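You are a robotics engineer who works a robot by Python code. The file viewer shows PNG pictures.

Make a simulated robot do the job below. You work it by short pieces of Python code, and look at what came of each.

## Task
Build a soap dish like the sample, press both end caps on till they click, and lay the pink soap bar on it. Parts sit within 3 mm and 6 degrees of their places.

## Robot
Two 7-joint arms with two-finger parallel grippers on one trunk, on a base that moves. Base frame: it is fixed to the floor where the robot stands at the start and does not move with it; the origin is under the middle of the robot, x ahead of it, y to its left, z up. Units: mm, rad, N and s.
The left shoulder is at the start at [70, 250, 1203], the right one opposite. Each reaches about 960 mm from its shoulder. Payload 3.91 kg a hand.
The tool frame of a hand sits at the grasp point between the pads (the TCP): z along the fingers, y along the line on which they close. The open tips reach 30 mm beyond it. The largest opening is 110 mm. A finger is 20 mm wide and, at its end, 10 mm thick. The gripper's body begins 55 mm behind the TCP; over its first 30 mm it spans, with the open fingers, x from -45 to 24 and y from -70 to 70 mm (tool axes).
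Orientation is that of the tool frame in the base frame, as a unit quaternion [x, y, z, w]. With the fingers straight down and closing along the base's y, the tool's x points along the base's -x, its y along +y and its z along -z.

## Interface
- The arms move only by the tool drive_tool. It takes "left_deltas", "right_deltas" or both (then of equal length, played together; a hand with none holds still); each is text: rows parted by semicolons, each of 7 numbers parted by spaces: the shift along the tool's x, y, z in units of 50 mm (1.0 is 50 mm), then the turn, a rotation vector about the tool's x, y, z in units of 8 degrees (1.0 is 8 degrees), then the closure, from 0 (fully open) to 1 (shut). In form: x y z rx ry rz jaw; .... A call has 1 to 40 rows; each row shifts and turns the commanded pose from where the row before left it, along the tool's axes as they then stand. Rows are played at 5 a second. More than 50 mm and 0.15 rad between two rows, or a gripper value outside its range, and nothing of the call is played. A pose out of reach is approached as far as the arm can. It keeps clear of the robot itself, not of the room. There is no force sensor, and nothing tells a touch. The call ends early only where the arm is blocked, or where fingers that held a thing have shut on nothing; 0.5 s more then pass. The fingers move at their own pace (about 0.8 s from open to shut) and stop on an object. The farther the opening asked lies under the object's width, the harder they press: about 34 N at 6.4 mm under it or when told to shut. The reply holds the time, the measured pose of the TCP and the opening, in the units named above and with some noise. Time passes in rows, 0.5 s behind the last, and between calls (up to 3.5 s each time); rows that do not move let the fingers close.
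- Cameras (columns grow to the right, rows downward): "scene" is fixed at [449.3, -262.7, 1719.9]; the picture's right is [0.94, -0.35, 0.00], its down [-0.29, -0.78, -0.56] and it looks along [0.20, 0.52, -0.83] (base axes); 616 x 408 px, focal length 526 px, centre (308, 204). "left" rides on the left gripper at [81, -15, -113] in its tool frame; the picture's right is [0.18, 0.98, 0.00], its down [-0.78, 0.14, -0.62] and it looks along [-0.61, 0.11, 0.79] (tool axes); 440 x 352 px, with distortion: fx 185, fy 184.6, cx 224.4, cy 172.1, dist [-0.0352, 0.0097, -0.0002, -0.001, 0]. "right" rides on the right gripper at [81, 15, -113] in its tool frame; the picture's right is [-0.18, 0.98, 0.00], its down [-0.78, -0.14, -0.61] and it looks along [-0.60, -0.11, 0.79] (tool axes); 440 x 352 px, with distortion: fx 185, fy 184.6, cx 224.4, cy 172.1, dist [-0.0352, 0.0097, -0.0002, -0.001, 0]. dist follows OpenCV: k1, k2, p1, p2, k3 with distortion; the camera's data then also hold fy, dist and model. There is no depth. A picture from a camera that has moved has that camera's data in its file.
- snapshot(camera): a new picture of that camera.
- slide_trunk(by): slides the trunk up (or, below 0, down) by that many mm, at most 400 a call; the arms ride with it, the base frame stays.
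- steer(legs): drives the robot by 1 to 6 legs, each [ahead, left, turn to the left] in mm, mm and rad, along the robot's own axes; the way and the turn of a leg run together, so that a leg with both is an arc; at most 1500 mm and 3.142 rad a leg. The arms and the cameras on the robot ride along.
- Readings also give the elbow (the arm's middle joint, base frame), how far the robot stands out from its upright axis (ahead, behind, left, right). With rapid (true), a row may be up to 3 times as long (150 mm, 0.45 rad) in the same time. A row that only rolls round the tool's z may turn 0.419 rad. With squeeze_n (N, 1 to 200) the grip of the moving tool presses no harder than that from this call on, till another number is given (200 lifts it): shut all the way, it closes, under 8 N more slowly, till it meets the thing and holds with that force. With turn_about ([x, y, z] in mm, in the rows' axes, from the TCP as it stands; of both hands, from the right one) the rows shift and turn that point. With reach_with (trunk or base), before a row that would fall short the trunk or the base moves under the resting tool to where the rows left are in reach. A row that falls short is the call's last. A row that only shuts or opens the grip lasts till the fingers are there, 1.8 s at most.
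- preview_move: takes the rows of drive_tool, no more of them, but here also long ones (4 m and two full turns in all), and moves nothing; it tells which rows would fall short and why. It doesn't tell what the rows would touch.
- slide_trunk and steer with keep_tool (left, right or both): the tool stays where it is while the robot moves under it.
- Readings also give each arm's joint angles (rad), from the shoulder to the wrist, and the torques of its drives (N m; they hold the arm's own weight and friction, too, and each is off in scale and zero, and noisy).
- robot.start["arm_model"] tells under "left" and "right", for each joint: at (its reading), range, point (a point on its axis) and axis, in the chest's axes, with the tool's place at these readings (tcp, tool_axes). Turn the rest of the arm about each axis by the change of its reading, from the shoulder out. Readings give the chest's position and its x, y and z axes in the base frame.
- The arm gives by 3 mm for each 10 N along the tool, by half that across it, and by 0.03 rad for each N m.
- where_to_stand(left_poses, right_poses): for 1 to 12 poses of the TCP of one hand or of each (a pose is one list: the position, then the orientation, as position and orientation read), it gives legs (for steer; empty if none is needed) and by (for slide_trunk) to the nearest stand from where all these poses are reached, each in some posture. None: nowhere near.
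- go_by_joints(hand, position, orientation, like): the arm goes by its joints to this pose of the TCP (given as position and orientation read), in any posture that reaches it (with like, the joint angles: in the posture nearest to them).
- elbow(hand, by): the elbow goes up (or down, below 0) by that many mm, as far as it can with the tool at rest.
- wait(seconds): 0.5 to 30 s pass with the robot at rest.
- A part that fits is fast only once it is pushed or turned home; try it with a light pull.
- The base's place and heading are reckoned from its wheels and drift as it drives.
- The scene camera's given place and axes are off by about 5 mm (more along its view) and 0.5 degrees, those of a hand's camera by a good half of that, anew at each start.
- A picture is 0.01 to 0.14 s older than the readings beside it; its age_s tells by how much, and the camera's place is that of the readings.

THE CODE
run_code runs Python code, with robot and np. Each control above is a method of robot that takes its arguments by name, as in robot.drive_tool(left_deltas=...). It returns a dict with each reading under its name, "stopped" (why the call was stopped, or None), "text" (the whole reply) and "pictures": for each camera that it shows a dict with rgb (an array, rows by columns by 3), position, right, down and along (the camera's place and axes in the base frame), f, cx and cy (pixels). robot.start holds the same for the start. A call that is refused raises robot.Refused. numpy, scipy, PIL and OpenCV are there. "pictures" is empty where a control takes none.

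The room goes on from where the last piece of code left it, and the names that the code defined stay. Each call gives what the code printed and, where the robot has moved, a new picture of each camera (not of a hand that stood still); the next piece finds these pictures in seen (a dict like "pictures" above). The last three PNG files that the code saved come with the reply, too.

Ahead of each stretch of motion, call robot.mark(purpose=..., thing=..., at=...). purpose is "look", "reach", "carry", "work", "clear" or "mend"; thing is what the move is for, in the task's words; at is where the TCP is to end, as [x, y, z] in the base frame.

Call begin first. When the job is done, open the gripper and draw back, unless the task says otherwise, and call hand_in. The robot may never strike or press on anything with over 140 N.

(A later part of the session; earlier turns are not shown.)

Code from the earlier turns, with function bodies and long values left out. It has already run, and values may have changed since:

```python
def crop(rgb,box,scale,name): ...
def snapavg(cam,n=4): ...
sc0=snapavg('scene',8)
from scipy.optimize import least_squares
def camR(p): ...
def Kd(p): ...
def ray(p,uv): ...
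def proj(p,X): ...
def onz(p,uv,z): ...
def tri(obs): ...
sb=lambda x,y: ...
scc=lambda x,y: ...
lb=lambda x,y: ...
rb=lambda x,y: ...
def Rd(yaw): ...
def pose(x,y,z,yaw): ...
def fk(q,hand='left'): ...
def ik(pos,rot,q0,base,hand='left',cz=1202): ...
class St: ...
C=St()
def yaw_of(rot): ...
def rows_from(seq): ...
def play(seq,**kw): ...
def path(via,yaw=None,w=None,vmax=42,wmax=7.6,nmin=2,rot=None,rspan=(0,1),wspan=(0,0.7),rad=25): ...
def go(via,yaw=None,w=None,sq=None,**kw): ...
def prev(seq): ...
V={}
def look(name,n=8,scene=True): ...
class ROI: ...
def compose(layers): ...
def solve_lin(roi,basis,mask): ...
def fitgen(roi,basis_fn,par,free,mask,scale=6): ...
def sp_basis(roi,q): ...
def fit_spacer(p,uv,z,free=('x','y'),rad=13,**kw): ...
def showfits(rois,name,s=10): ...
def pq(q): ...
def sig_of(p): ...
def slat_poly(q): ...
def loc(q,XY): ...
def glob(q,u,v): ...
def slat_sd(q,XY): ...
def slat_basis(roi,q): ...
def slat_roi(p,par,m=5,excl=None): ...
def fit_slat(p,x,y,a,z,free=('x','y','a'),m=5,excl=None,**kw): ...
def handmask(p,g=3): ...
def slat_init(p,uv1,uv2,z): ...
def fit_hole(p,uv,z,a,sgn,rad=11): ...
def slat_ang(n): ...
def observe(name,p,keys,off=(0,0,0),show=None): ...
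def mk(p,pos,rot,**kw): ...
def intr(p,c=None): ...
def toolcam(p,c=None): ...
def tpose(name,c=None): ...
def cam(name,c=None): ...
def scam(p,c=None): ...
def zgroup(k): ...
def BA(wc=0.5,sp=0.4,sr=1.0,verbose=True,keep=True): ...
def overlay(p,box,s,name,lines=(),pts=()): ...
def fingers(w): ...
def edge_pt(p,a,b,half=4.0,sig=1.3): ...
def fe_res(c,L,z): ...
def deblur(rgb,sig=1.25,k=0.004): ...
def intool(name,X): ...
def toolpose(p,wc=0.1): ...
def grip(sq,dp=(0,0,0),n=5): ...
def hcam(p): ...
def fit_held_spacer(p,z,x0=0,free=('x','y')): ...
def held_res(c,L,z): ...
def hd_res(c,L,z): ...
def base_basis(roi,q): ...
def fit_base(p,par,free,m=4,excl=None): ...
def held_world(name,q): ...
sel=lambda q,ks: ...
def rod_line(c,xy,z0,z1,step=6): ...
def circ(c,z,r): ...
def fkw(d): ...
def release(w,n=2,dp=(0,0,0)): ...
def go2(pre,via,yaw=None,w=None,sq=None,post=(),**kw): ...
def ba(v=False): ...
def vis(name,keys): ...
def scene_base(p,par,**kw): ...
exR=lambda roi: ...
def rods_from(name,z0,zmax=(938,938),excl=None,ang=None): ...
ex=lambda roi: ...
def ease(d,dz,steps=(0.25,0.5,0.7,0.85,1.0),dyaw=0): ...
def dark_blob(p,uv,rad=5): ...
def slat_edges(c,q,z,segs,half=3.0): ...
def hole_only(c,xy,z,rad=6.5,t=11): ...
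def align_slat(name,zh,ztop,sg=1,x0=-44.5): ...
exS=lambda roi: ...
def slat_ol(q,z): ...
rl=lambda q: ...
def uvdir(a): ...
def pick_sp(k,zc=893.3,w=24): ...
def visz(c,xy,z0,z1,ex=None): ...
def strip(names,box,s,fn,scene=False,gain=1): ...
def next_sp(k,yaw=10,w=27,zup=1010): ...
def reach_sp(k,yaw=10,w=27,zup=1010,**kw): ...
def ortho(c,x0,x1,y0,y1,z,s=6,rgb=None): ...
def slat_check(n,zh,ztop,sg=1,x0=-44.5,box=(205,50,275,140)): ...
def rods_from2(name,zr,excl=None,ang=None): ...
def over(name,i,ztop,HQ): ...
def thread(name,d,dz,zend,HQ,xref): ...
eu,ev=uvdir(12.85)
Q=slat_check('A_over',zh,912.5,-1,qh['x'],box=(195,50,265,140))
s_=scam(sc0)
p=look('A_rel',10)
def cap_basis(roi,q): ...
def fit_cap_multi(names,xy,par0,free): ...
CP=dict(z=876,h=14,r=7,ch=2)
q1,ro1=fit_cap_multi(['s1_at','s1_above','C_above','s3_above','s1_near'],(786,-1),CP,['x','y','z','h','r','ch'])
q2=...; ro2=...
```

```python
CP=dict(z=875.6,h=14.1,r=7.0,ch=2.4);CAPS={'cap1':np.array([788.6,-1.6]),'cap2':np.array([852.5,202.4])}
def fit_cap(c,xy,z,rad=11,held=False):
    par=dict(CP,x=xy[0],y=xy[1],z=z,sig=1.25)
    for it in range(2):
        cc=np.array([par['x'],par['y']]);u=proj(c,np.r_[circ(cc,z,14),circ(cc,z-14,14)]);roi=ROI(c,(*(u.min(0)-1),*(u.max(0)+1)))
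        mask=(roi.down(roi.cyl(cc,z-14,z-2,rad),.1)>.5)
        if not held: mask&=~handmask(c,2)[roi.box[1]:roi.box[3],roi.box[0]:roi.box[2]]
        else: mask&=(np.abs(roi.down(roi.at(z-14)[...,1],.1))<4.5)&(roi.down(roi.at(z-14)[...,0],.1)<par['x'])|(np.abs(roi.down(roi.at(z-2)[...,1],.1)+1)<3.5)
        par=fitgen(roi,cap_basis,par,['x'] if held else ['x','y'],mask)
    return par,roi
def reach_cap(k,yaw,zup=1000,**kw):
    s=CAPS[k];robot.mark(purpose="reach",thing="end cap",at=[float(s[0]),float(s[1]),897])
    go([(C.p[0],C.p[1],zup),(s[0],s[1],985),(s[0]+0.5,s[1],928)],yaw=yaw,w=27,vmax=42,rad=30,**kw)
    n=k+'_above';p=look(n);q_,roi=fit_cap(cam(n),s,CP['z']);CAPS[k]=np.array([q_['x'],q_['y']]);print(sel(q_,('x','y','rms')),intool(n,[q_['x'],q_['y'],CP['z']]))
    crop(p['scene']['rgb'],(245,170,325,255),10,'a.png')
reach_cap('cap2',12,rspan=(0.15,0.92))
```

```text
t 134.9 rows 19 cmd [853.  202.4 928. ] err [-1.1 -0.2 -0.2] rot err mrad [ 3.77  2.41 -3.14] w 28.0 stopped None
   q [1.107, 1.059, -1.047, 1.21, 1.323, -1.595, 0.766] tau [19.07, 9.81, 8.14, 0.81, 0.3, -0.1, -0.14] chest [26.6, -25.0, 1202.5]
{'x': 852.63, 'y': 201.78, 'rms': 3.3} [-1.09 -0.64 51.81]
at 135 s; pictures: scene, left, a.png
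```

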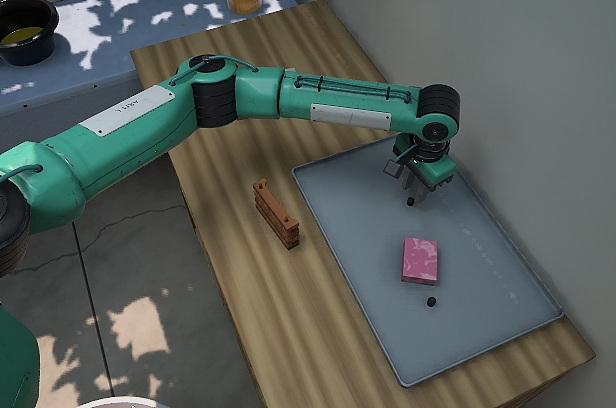

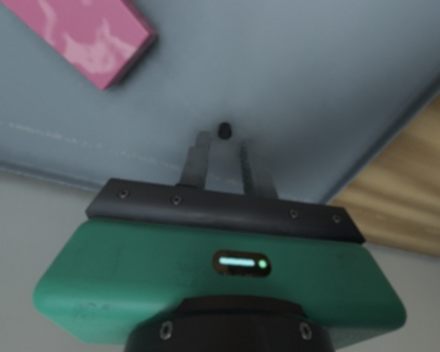

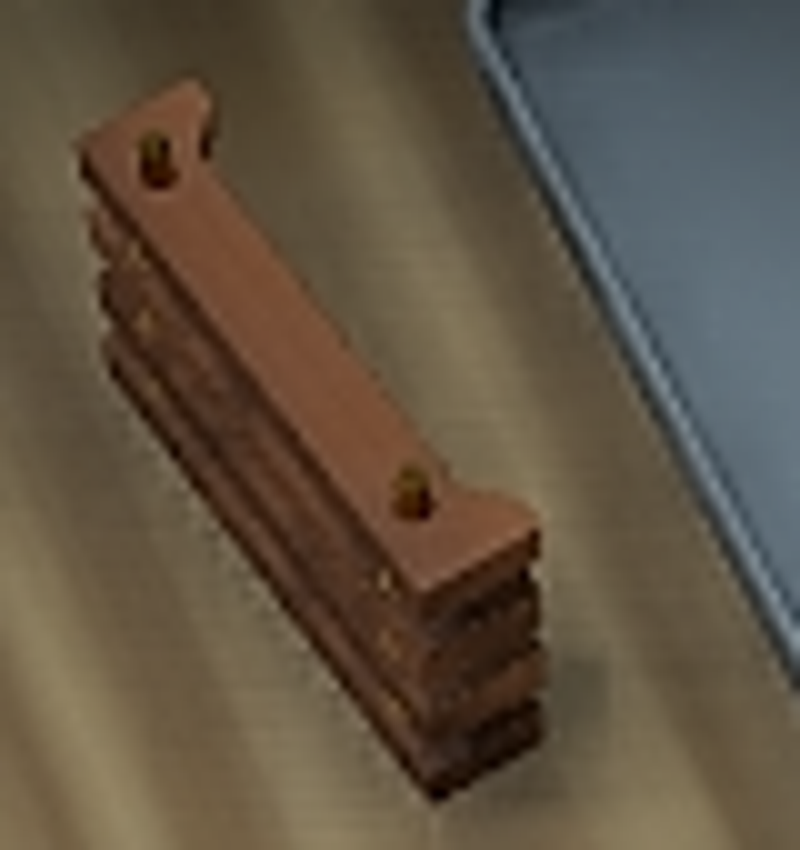

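```python
def pick_cap(k,zc):
    d=CAPS[k]-tpose(k+'_above')[0][:2]
    go([(C.p[0]+0.6*d[0],C.p[1]+0.8*d[1],zc)],vmax=16,w=24,nmin=3)
    p=look(k+'_at',8,scene=False);zh=CP['z']-tpose(k+'_at')[0][2];qa,r1_=fit_cap(hcam(p),(0,0),zh);print('open',sel(qa,('x','y','z','rms')))
    grip(200)
    p=look(k+'_grip',10,scene=False);zh2=CP['z']-tpose(k+'_grip')[0][2];qb,r2_=fit_cap(hcam(p),(qa['x'],0),zh,held=True);print('held',sel(qb,('x','y','rms')),zh2)
    showfits([r1_,r2_],'c.png',8)
    return dict(x=(qa['x']+qb['x'])/2,y=0.,z=(zh+zh2)/2)
HQ=pick_cap('cap2',895.5)
assert 10<C.last['left_gripper_width']<15
eu,ev=uvdir(13);tgt=np.array([575.0,291.3])-HQ['x']*eu
robot.mark(purpose="carry",thing="end cap",at=[float(tgt[0]),float(tgt[1]),970])
go([(C.p[0],C.p[1],995),(*tgt,1032),(*tgt,999)],yaw=13,vmax=40,rad=30)
p=look('cap2_over',12)
crop(deblur(p['rgb'],1,.01)*1.2,(100,70,270,180),7,'b.png')
```

```text
t 135.9 rows 3 cmd [853.66 202.23 895.5 ] err [-2.46  0.57  0.6 ] rot err mrad [ 3.56  4.39 -3.14] w 24.1 stopped None
   q [1.08, 1.052, -1.087, 1.183, 1.332, -1.529, 0.756] tau [18.66, 11.43, 8.43, 1.15, 0.22, 0.01, -0.05] chest [26.5, -25.1, 1202.4]
open {'x': 0.78, 'y': -2.34, 'z': -20.12, 'rms': 4.65}
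t 136.4 rows 1 cmd [853.66 202.23 895.5 ] err [-2.26  0.57 -0.7 ] rot err mrad [-1.78 -2.2  -3.14] w 13.5 stopped None
   q [1.077, 1.056, -1.084, 1.19, 1.332, -1.52, 0.759] tau [19.57, 11.29, 8.8, 0.78, 0.2, -0.13, -0.21] chest [26.5, -25.0, 1202.4]
held {'x': 0.62, 'y': 0, 'rms': 3.52} -18.9786662756959
t 139.7 rows 15 cmd [574.32 291.14 999.  ] err [-0.52  0.66  2.5 ] rot err mrad [-4.43  3.52 -2.49] w 13.5 stopped None
   q [0.988, 1.85, -1.127, 2.176, 1.632, -1.384, 1.051] tau [3.31, 13.33, 8.0, -2.4, 0.27, 0.03, -0.17] chest [23.8, -23.8, 1199.8]
at 140 s; pictures: scene, left, c.png, b.png
```

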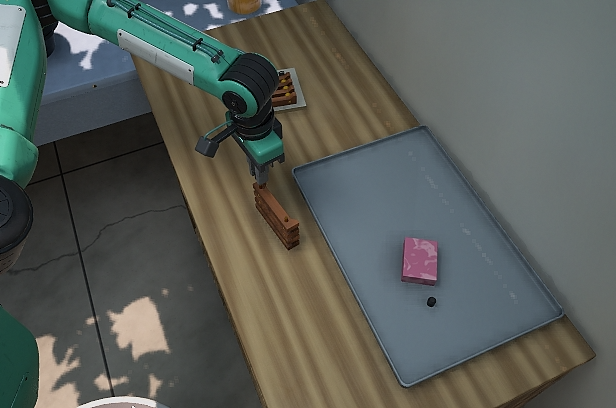

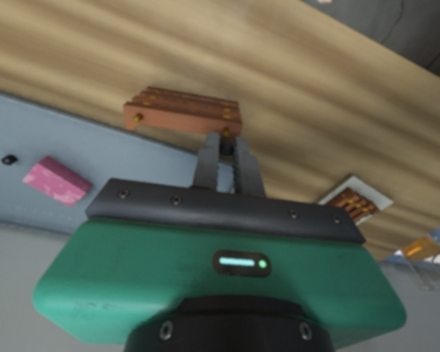

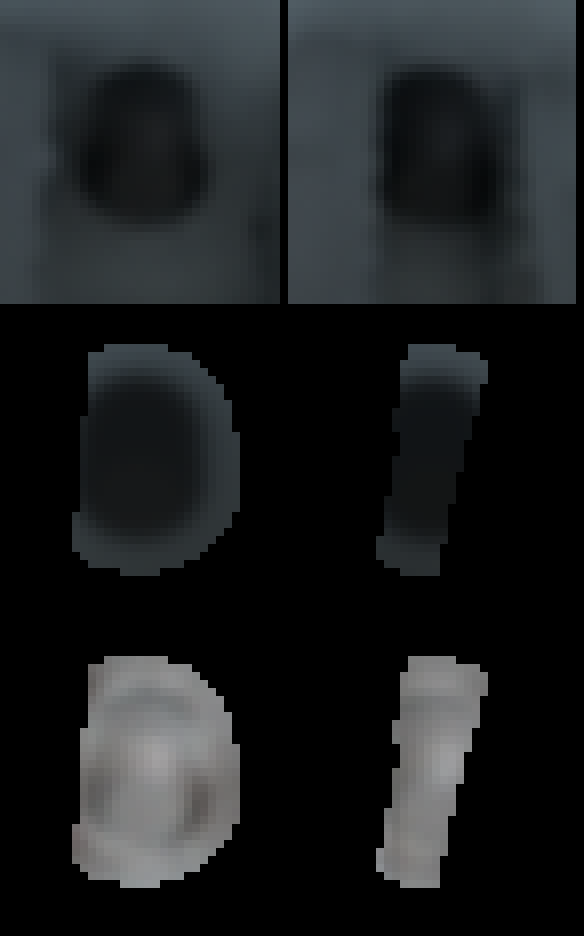

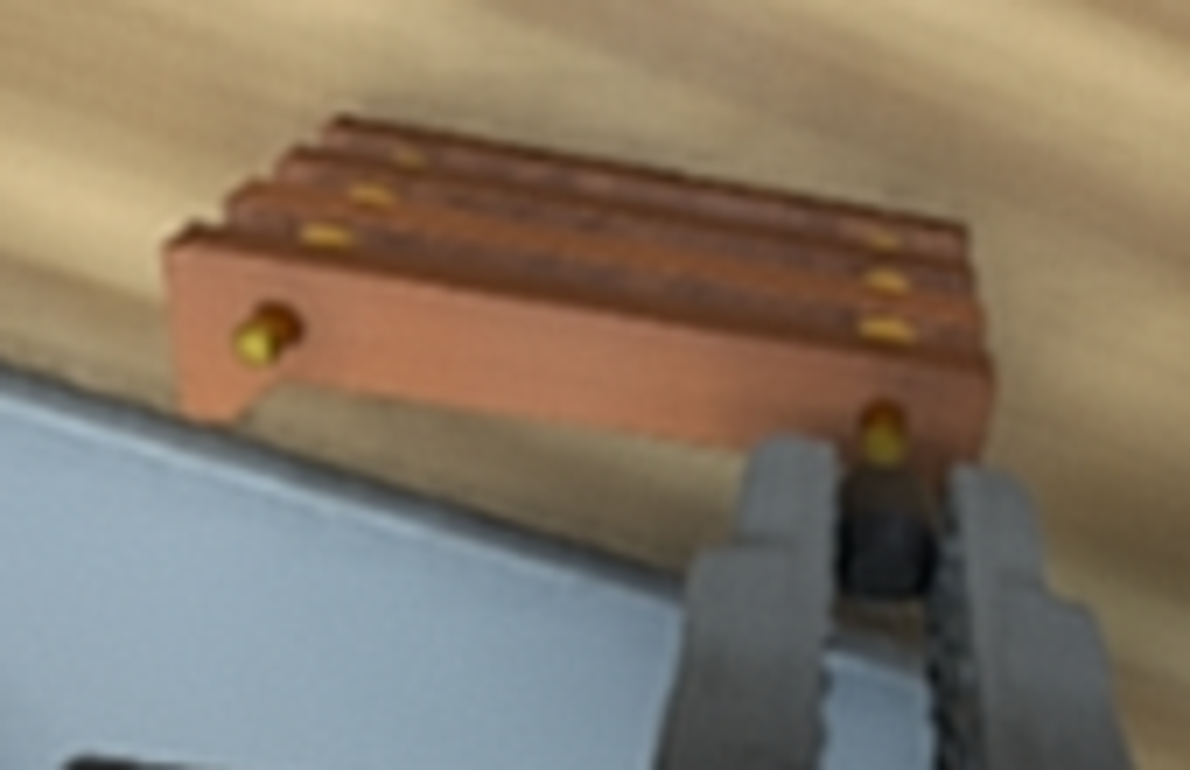

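```python
def fit_tip(c,xy,zt,zs,excl=None):
    par=dict(x=xy[0],y=xy[1],hx=xy[0],hy=xy[1],rr=2.6,rt=2.3)
    def bs(roi,q):
        cc=np.array([q['x'],q['y']]);L=compose([roi.disc(np.array([q['hx'],q['hy']]),zs,3.3),roi.cyl(cc,zs,zt-.5,q['rr']),roi.disc(cc,zt,q['rt'])])
        B=[roi.down(m,1.25) for m in L];return B+[B[0]*roi.gx,B[0]*roi.gy]
    for it in range(2):
        cc=np.array([par['x'],par['y']]);u=proj(c,[*cc,zt])[0];roi=ROI(c,(u[0]-15,u[1]-15,u[0]+15,u[1]+13));mask=roi.down(roi.cyl(cc,zs,zt,5.8),.1)>.5
        if excl is not None: mask&=~excl(roi)
        par=fitgen(roi,bs,par,['x','y','hx','hy'],mask)
    return par,roi
def cap_over(name,i,HQ,guess,both=True):
    p=V[name];c=cam(name);hw=held_world(name,HQ)
    ex=lambda roi:roi.down(roi.cyl(hw[:2],hw[2]-14,hw[2],8.3),.1)>.5
    out=[];ro=[]
    for j in(0,1):
        if j==i and not both: out.append(None);continue
        q_,roi=fit_tip(c,guess[j],942.7,934.3,ex);print(j,pq(q_));out.append(np.array([q_['x'],q_['y']]));ro.append(roi)
    g=np.array(guess);qs,roi=fit_slat(c,*g.mean(0),13,934.3,free=('x','y','a'),m=3,excl=lambda roi:ex(roi)|(roi.down(np.maximum.reduce([roi.cyl(x,934,943,5) for x in g]+[(loc(dict(x=g[:,0].mean(),y=g[:,1].mean(),a=13),roi.at(926))[0]<-9)*1.]),.1)>.5));print('slat',sel(qs,('x','y','a','rms')),[glob(qs,0,s*44.1) for s in(1,-1)])
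    qb,r2_=fit_cap(hcam(p),(HQ['x'],0),HQ['z'],held=True);print('held now',qb['x'],'cap at',hw)
    if both: print('spacing',np.linalg.norm(out[0]-out[1]),'need',out[i]-hw[:2])
    showfits(ro+[r2_],'c.png',8)
    overlay(dict(c,rgb=deblur(p['rgb'],1,.01)*1.2),(100,70,270,180) if i==0 else (190,85,340,185),7,'b.png',[circ(hw,hw[2],4.6),circ(hw,hw[2]-14,7),slat_ol(qs,934.3)]+[circ(x,942.7,2.5) for x in out if x is not None])
    return out,qs,hw
c=cam('cap2_over');g=[onz(c,(100+882/7,70+440/7),942.7)[:2],onz(c,(100+258/7,70+345/7),942.7)[:2]];print(g,np.linalg.norm(g[0]-g[1]),HQ)
out,qs,hw=cap_over('cap2_over',0,HQ,g)
```

```text
[array([574.75, 292.33]), array([595.14, 207.08])] 87.66120764575045 {'x': np.float64(0.6988301310284227), 'y': 0.0, 'z': np.float64(-19.550514260516934)}
0 {'x': 574.91, 'y': 292.77, 'hx': 570.17, 'hy': 293.48, 'rr': 2.6, 'rt': 2.3, 'rms': 2.17}
1 {'x': 595.64, 'y': 206.48, 'hx': 595.65, 'hy': 206.82, 'rr': 2.6, 'rt': 2.3, 'rms': 3.25}
slat {'x': 584.44, 'y': 250.42, 'a': 12.97, 'rms': 4.03} [array([574.54, 293.39]), array([594.34, 207.44])]
held now 1.4838844839820307 cap at [573.88 291.66 981.57]
spacing 88.74522862826748 need [1.02 1.12]
at 140 s; pictures: c.png, b.png
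```

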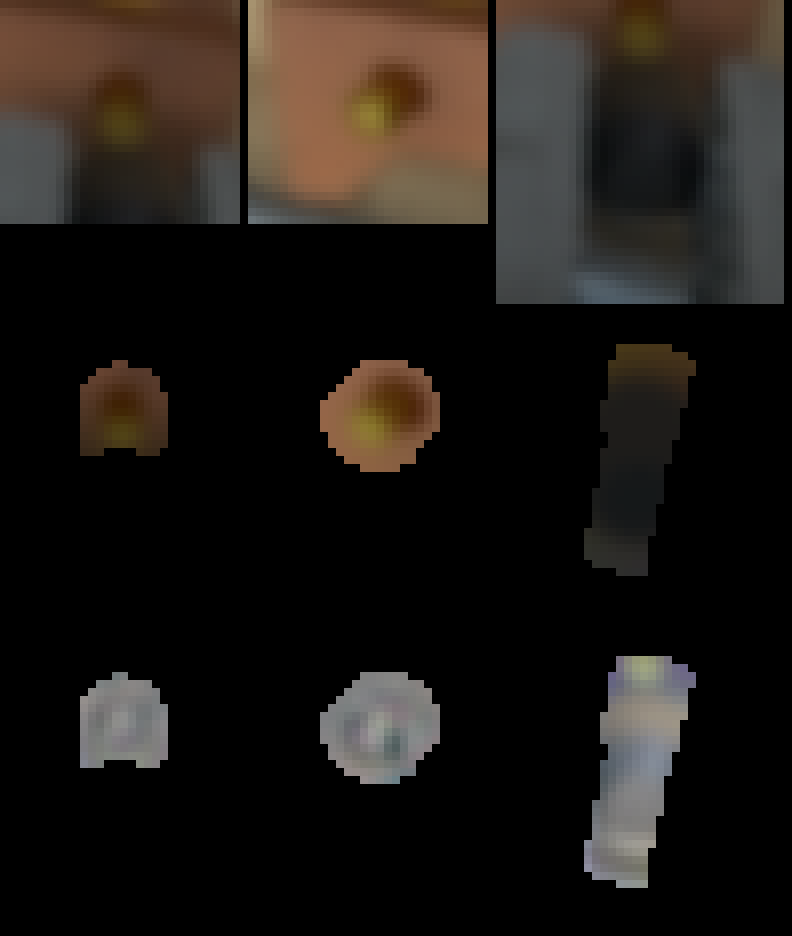

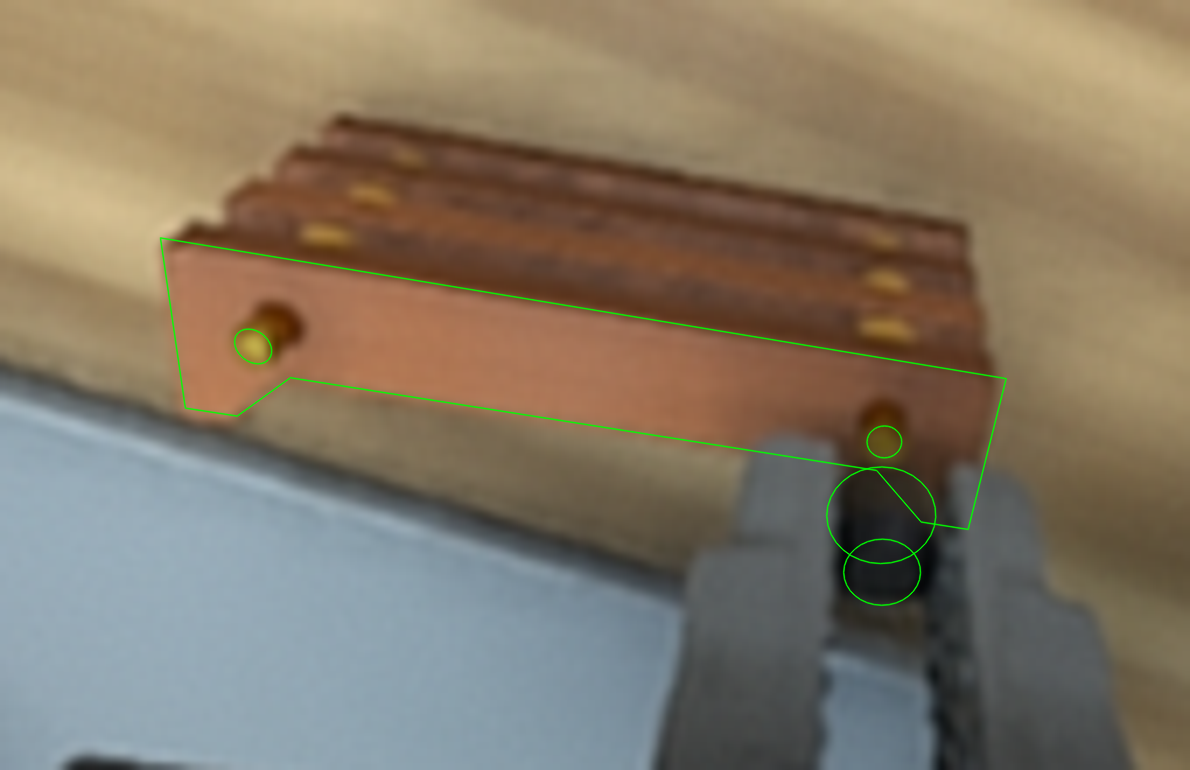

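```python
ref=dict(tips=out,qs=qs)
go([C.p+[0.9,1.0,-19]],vmax=9)
p=look('cap2_near',12)
out,qs,hw=cap_over('cap2_near',0,HQ,ref['tips'],both=False)
print('need by other tip',ref['tips'][0]+out[1]-ref['tips'][1]-hw[:2],'by slat',ref['tips'][0]+glob(qs,0,44.1)-glob(ref['qs'],0,44.1)-hw[:2])
strip(['cap2_above','cap2_over','cap2_near'],(245,160,285,210),12,'a.png',True,1.3)
```

```text
t 140.9 rows 4 cmd [575.22 292.14 980.  ] err [-0.32 -0.84  1.6 ] rot err mrad [-4.43  3.52 -2.49] w 13.5 stopped None
   q [0.962, 1.838, -1.161, 2.169, 1.599, -1.333, 1.056] tau [3.86, 13.46, 8.0, -1.29, 0.22, 0.11, -0.15] chest [23.8, -23.8, 1199.8]
1 {'x': 595.8, 'y': 206.06, 'hx': 595.3, 'hy': 206.52, 'rr': 2.6, 'rt': 2.3, 'rms': 2.76}
slat {'x': 584.43, 'y': 249.68, 'a': 13.04, 'rms': 4.13} [array([574.48, 292.65]), array([594.38, 206.72])]
held now 0.34618664899535767 cap at [575.04 291.6  961.37]
need by other tip [0.02 0.75] by slat [-0.19  0.43]
at 141 s; pictures: scene, left, c.png, b.png, a.png
```

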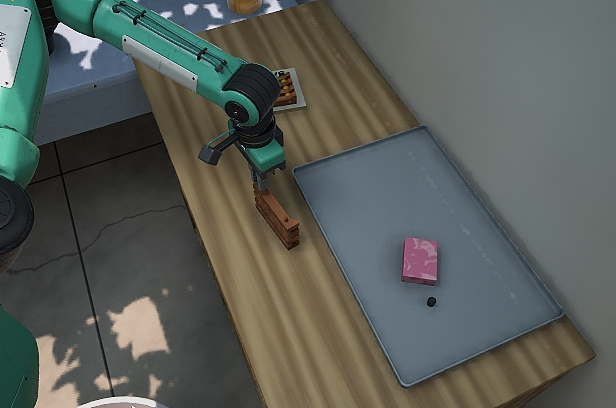

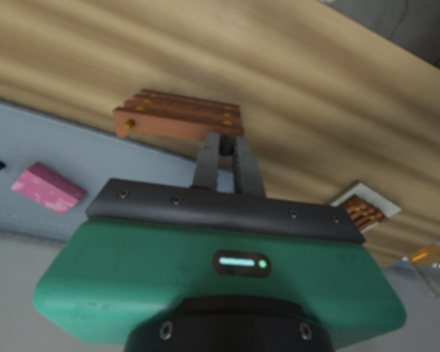

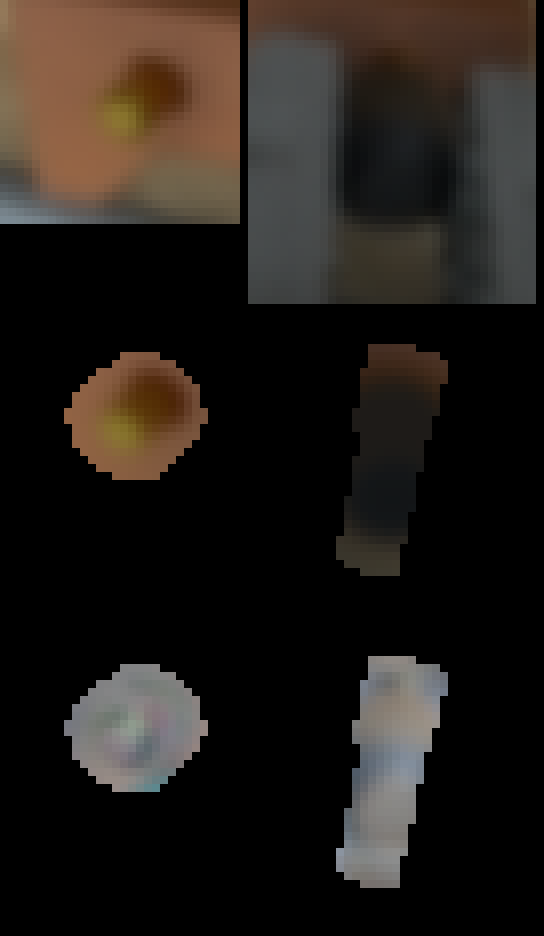

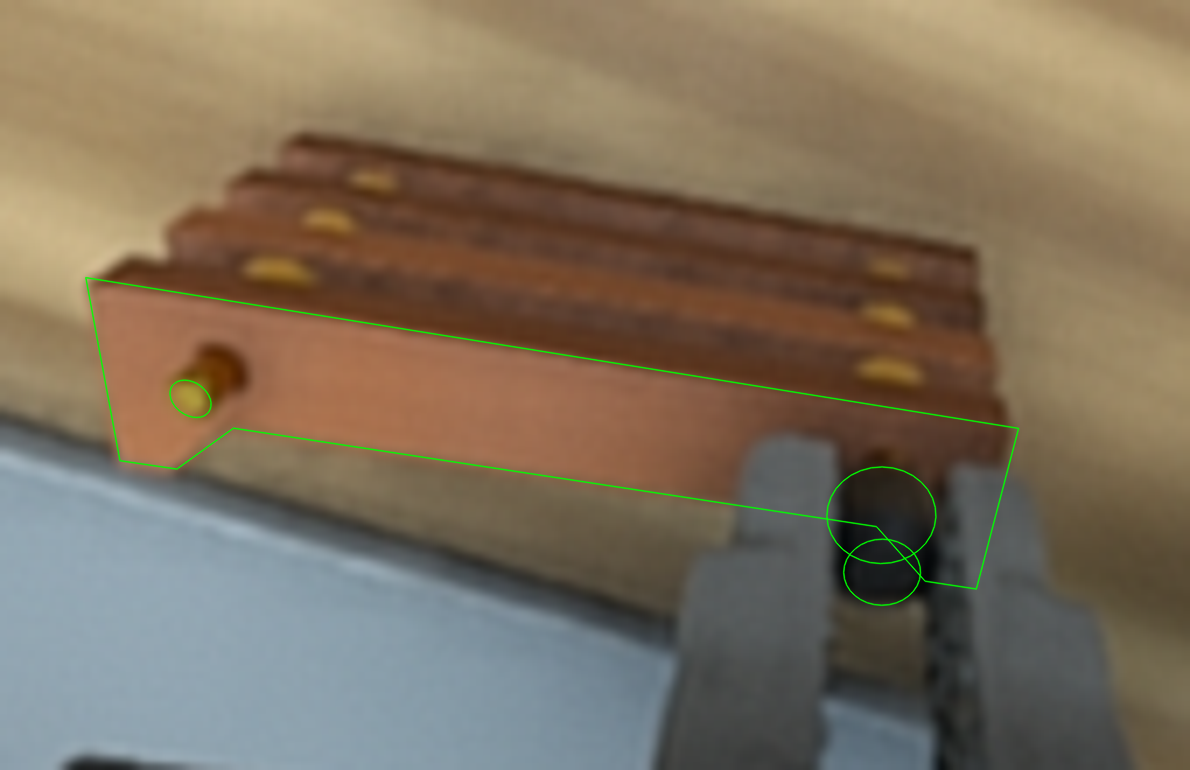

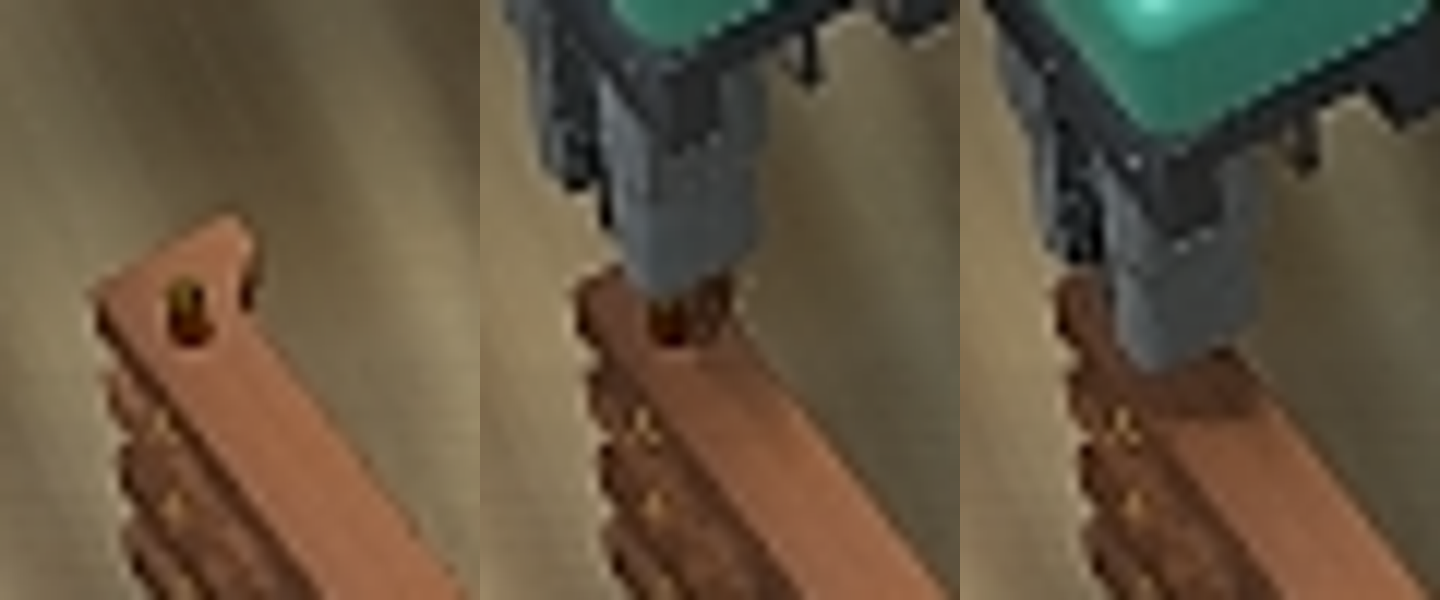

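```python
ease((0,0.5),-10.5,steps=(0.3,0.55,0.8,1.0))
p=look('cap2_in',10)
out,qs,hw=cap_over('cap2_in',0,HQ,ref['tips'],both=False)
print('need by other tip',ref['tips'][0]+out[1]-ref['tips'][1]-hw[:2],'by slat',ref['tips'][0]+glob(qs,0,44.1)-glob(ref['qs'],0,44.1)-hw[:2])
strip(['cap2_near','cap2_in'],(245,165,310,255),10,'a.png',True,1.3)
```

```text
t 141.9 rows 4 cmd [575.22 292.64 969.5 ] err [-0.62 -0.14  1.1 ] rot err mrad [-4.2   1.53 -2.49] w 13.5 stopped None
   q [0.948, 1.836, -1.182, 2.168, 1.58, -1.304, 1.058] tau [3.79, 13.79, 7.78, -0.77, 0.17, 0.0, -0.08] chest [23.7, -23.7, 1199.8]
1 {'x': 596.16, 'y': 205.61, 'hx': 595.79, 'hy': 205.98, 'rr': 2.6, 'rt': 2.3, 'rms': 3.98}
slat {'x': 584.93, 'y': 249.41, 'a': 13.1, 'rms': 5.54} [array([574.93, 292.37]), array([594.92, 206.46])]
held now 0.19675255627776758 cap at [575.12 292.59 951.  ]
need by other tip [ 0.31 -0.69] by slat [ 0.18 -0.84]
at 142 s; pictures: scene, left, c.png, b.png, a.png
```

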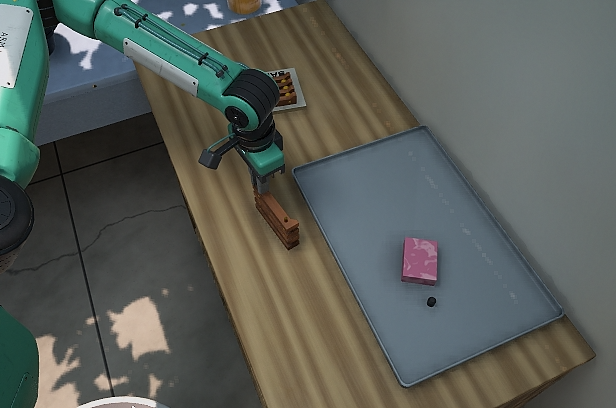

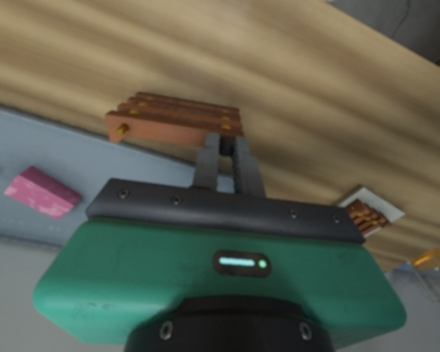

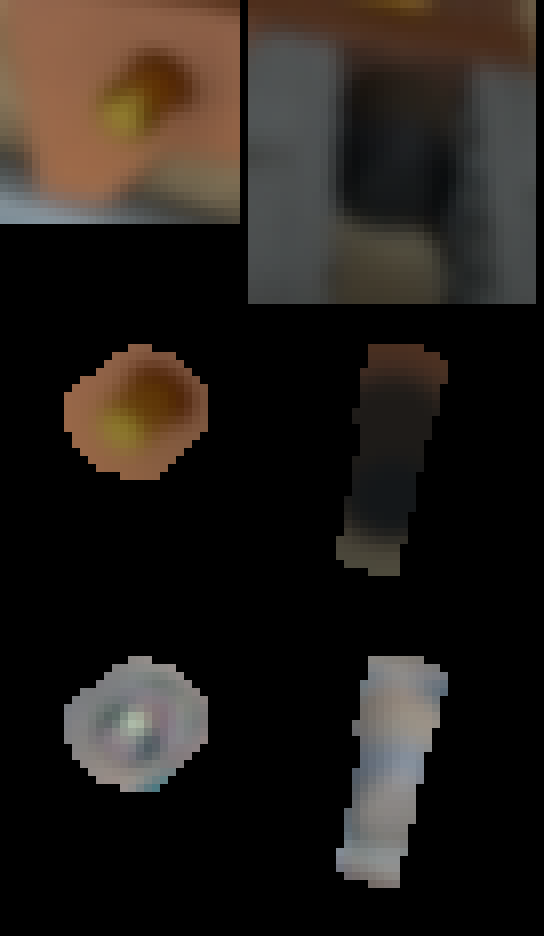

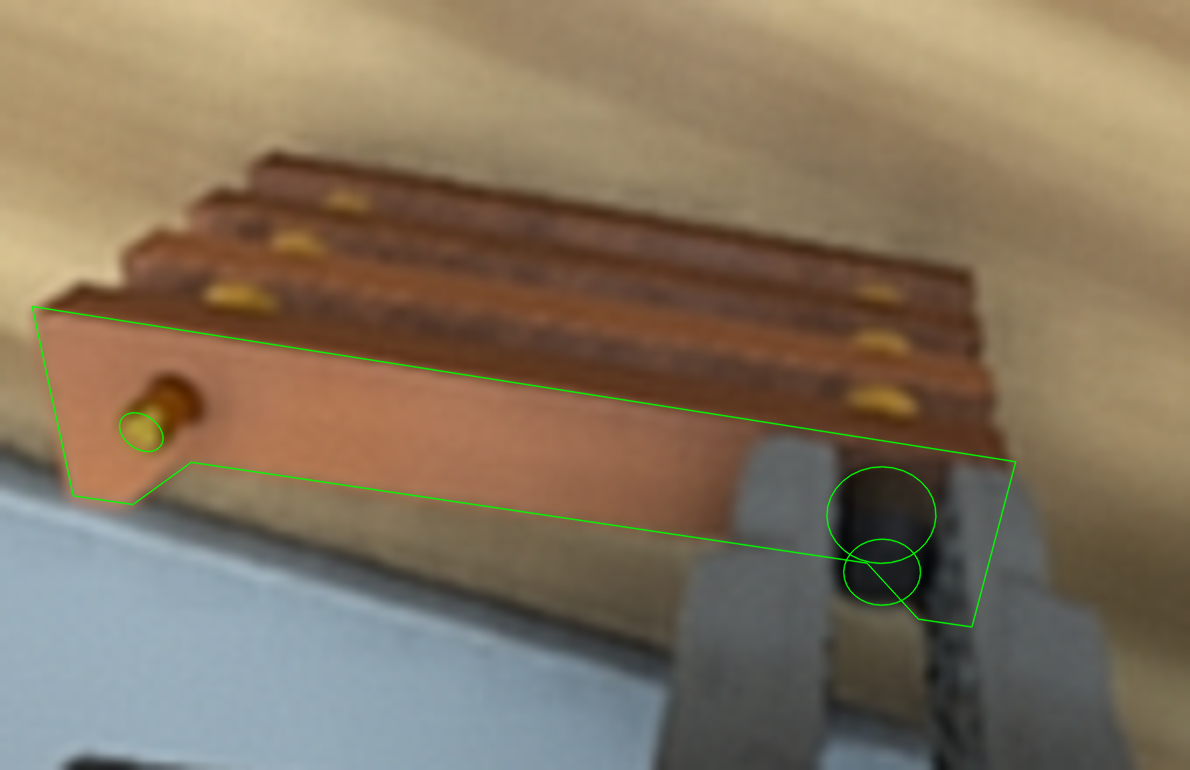

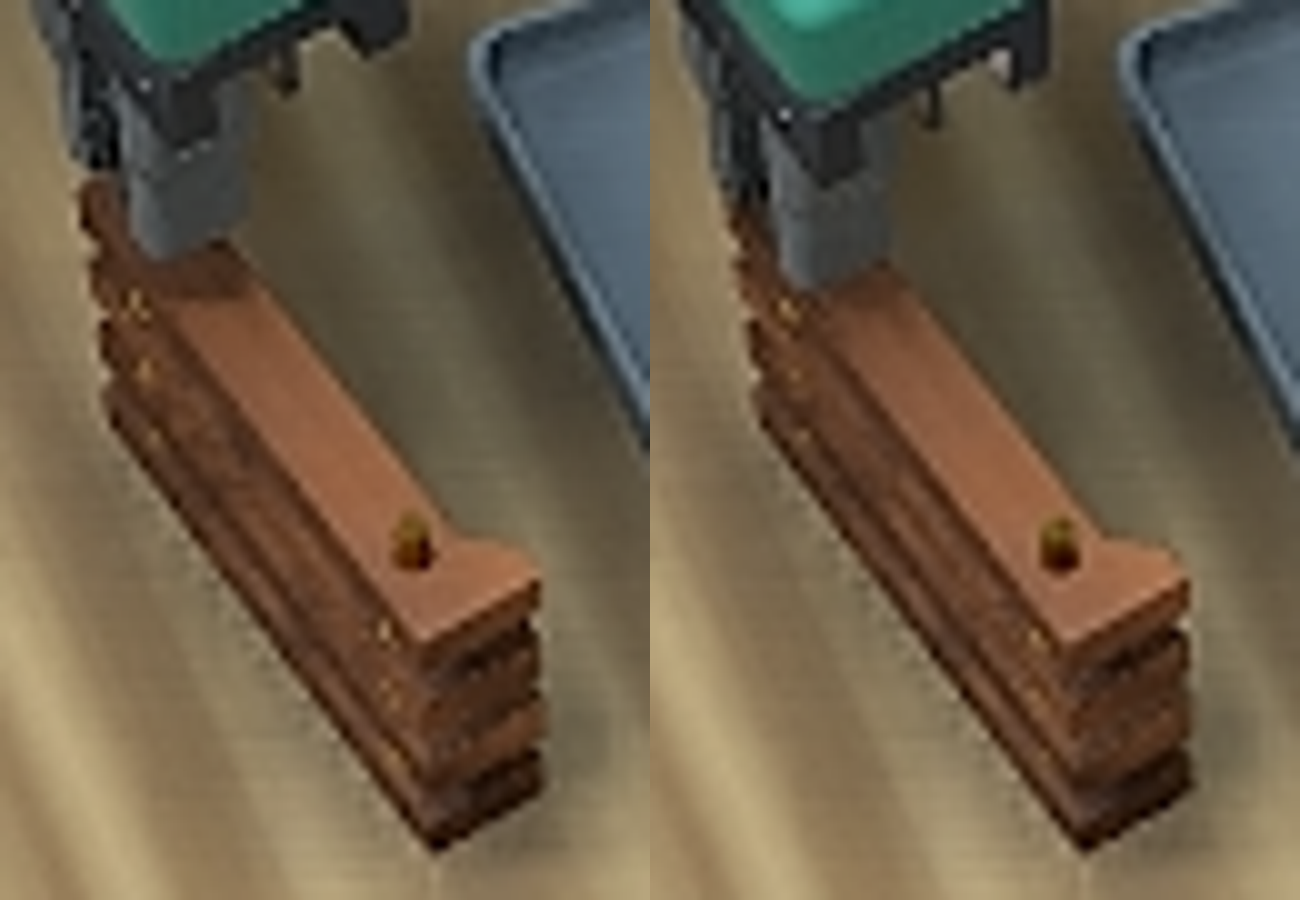

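```python
robot.mark(purpose="work",thing="end cap",at=[float(C.p[0]),float(C.p[1]),967])
def jac(q):
    p0,r0_,_,_=fk(q);J=np.zeros((6,7))
    for i in range(7):
        qq=q.copy();qq[i]+=1e-4;p1,r1_,_,_=fk(qq);J[:3,i]=(p1-p0)/1e-4/1000;J[3:,i]=(r1_*r0_.inv()).as_rotvec()/1e-4
    return J
def force(d,d0): return -np.linalg.lstsq(jac(np.array(d['left_joint angles']))[:3].T,np.array(d['left_joint torques'])-d0['left_joint torques'],rcond=None)[0]
d0=C.last
def press_step(n,dz,steps,i,d=(0,0)):
    ease(d,dz,steps=steps);p=look(n,8)
    q_,_=fit_tip(cam(n),ref['tips'][1],942.7,934.3) if i==0 else ({'x':0,'y':0},0)
    print('   force',force(C.last,d0),'z',C.last['left_position'][2],'fk z',fkw(C.last)[0]-fkw(d0)[0],'other tip',sel(q_,'xy'),'held x',fit_cap(hcam(p),(HQ['x'],0),HQ['z'],held=True)[0]['x'])
press_step('cap2_p1',-8,(0.33,0.66,1),0,(0.1,-0.4))
press_step('cap2_p2',-6.5,(0.4,0.8,1),0)
strip(['cap2_in','cap2_p1','cap2_p2'],(200,105,255,170),8,'c.png',gain=1.6)
strip(['cap2_in','cap2_p2'],(245,165,310,255),10,'a.png',True,1.3)
```

```text
t 142.6 rows 3 cmd [575.32 292.24 961.5 ] err [-0.62  0.86  7.9 ] rot err mrad [-1.76 -2.21 -2.49] w 13.5 stopped None
   q [0.944, 1.833, -1.183, 2.164, 1.573, -1.295, 1.058] tau [-0.54, 11.33, 2.45, -0.64, 0.45, -0.18, -0.01] chest [24.1, -24.7, 1202.3]
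   force [ 0.65  0.07 15.45] z 969.4 fk z [ 2.61  0.18 -1.06] other tip {'x': 596.47, 'y': 206.69} held x 0.10022981051766507
t 143.4 rows 3 cmd [575.32 292.24 955.  ] err [-1.62  0.46 11.7 ] rot err mrad [ 0.68 -5.96 -2.49] w 13.5 stopped None
   q [0.939, 1.831, -1.187, 2.164, 1.567, -1.29, 1.061] tau [-3.84, 8.58, -1.09, 0.01, 0.7, 0.14, -0.15] chest [23.5, -25.5, 1202.1]
   force [-0.09  1.77 27.32] z 966.7 fk z [ 2.36  0.5  -3.54] other tip {'x': 595.53, 'y': 206.55} held x 1.1273580936176448
at 143 s; pictures: scene, left, c.png, a.png
```

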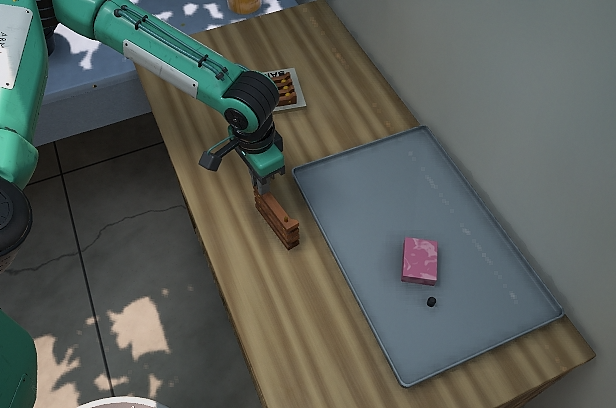

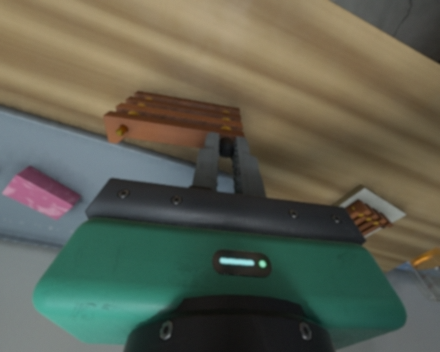

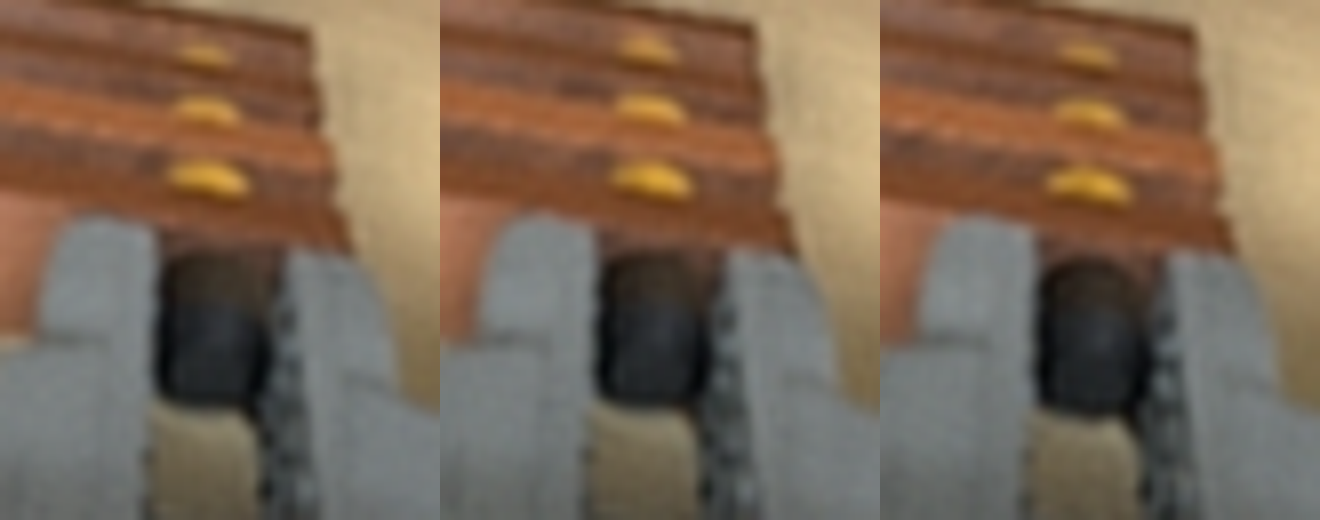

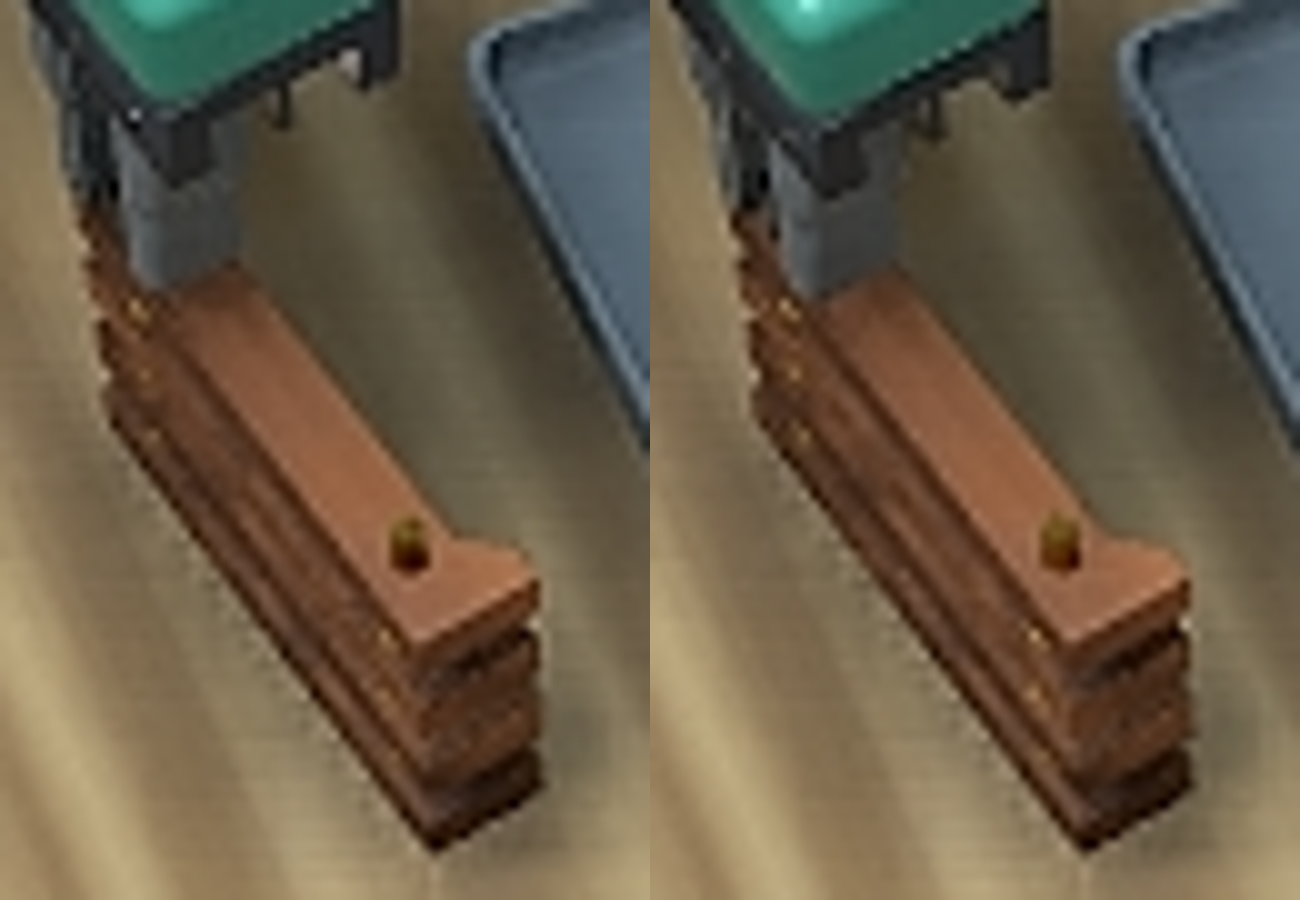

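```python
press_step('cap2_pull',+16.5,(0.35,0.7,0.85,1),0)
strip(['cap2_in','cap2_p2','cap2_pull'],(200,105,255,170),8,'c.png',gain=1.6)
strip(['cap2_p2','cap2_pull'],(245,165,310,255),10,'a.png',True,1.3)
strip(['cap2_p2','cap2_pull'],(95,80,255,170),5,'b.png',gain=1.3)
```

```text
t 144.6 rows 4 cmd [575.32 292.24 971.5 ] err [-0.22  1.26  1.3 ] rot err mrad [-0.45  3.97 -4.47] w 13.5 stopped None
   q [0.976, 1.834, -1.194, 2.166, 1.583, -1.321, 1.054] tau [4.96, 13.06, 9.24, -1.86, 0.21, -0.12, -0.06] chest [25.3, -24.1, 1200.2]
   force [-3.63 -0.69 -1.19] z 972.8 fk z [0.94 0.18 3.48] other tip {'x': 597.6, 'y': 206.42} held x 1.1315629749878908
at 145 s; pictures: scene, left, c.png, a.png, b.png
```

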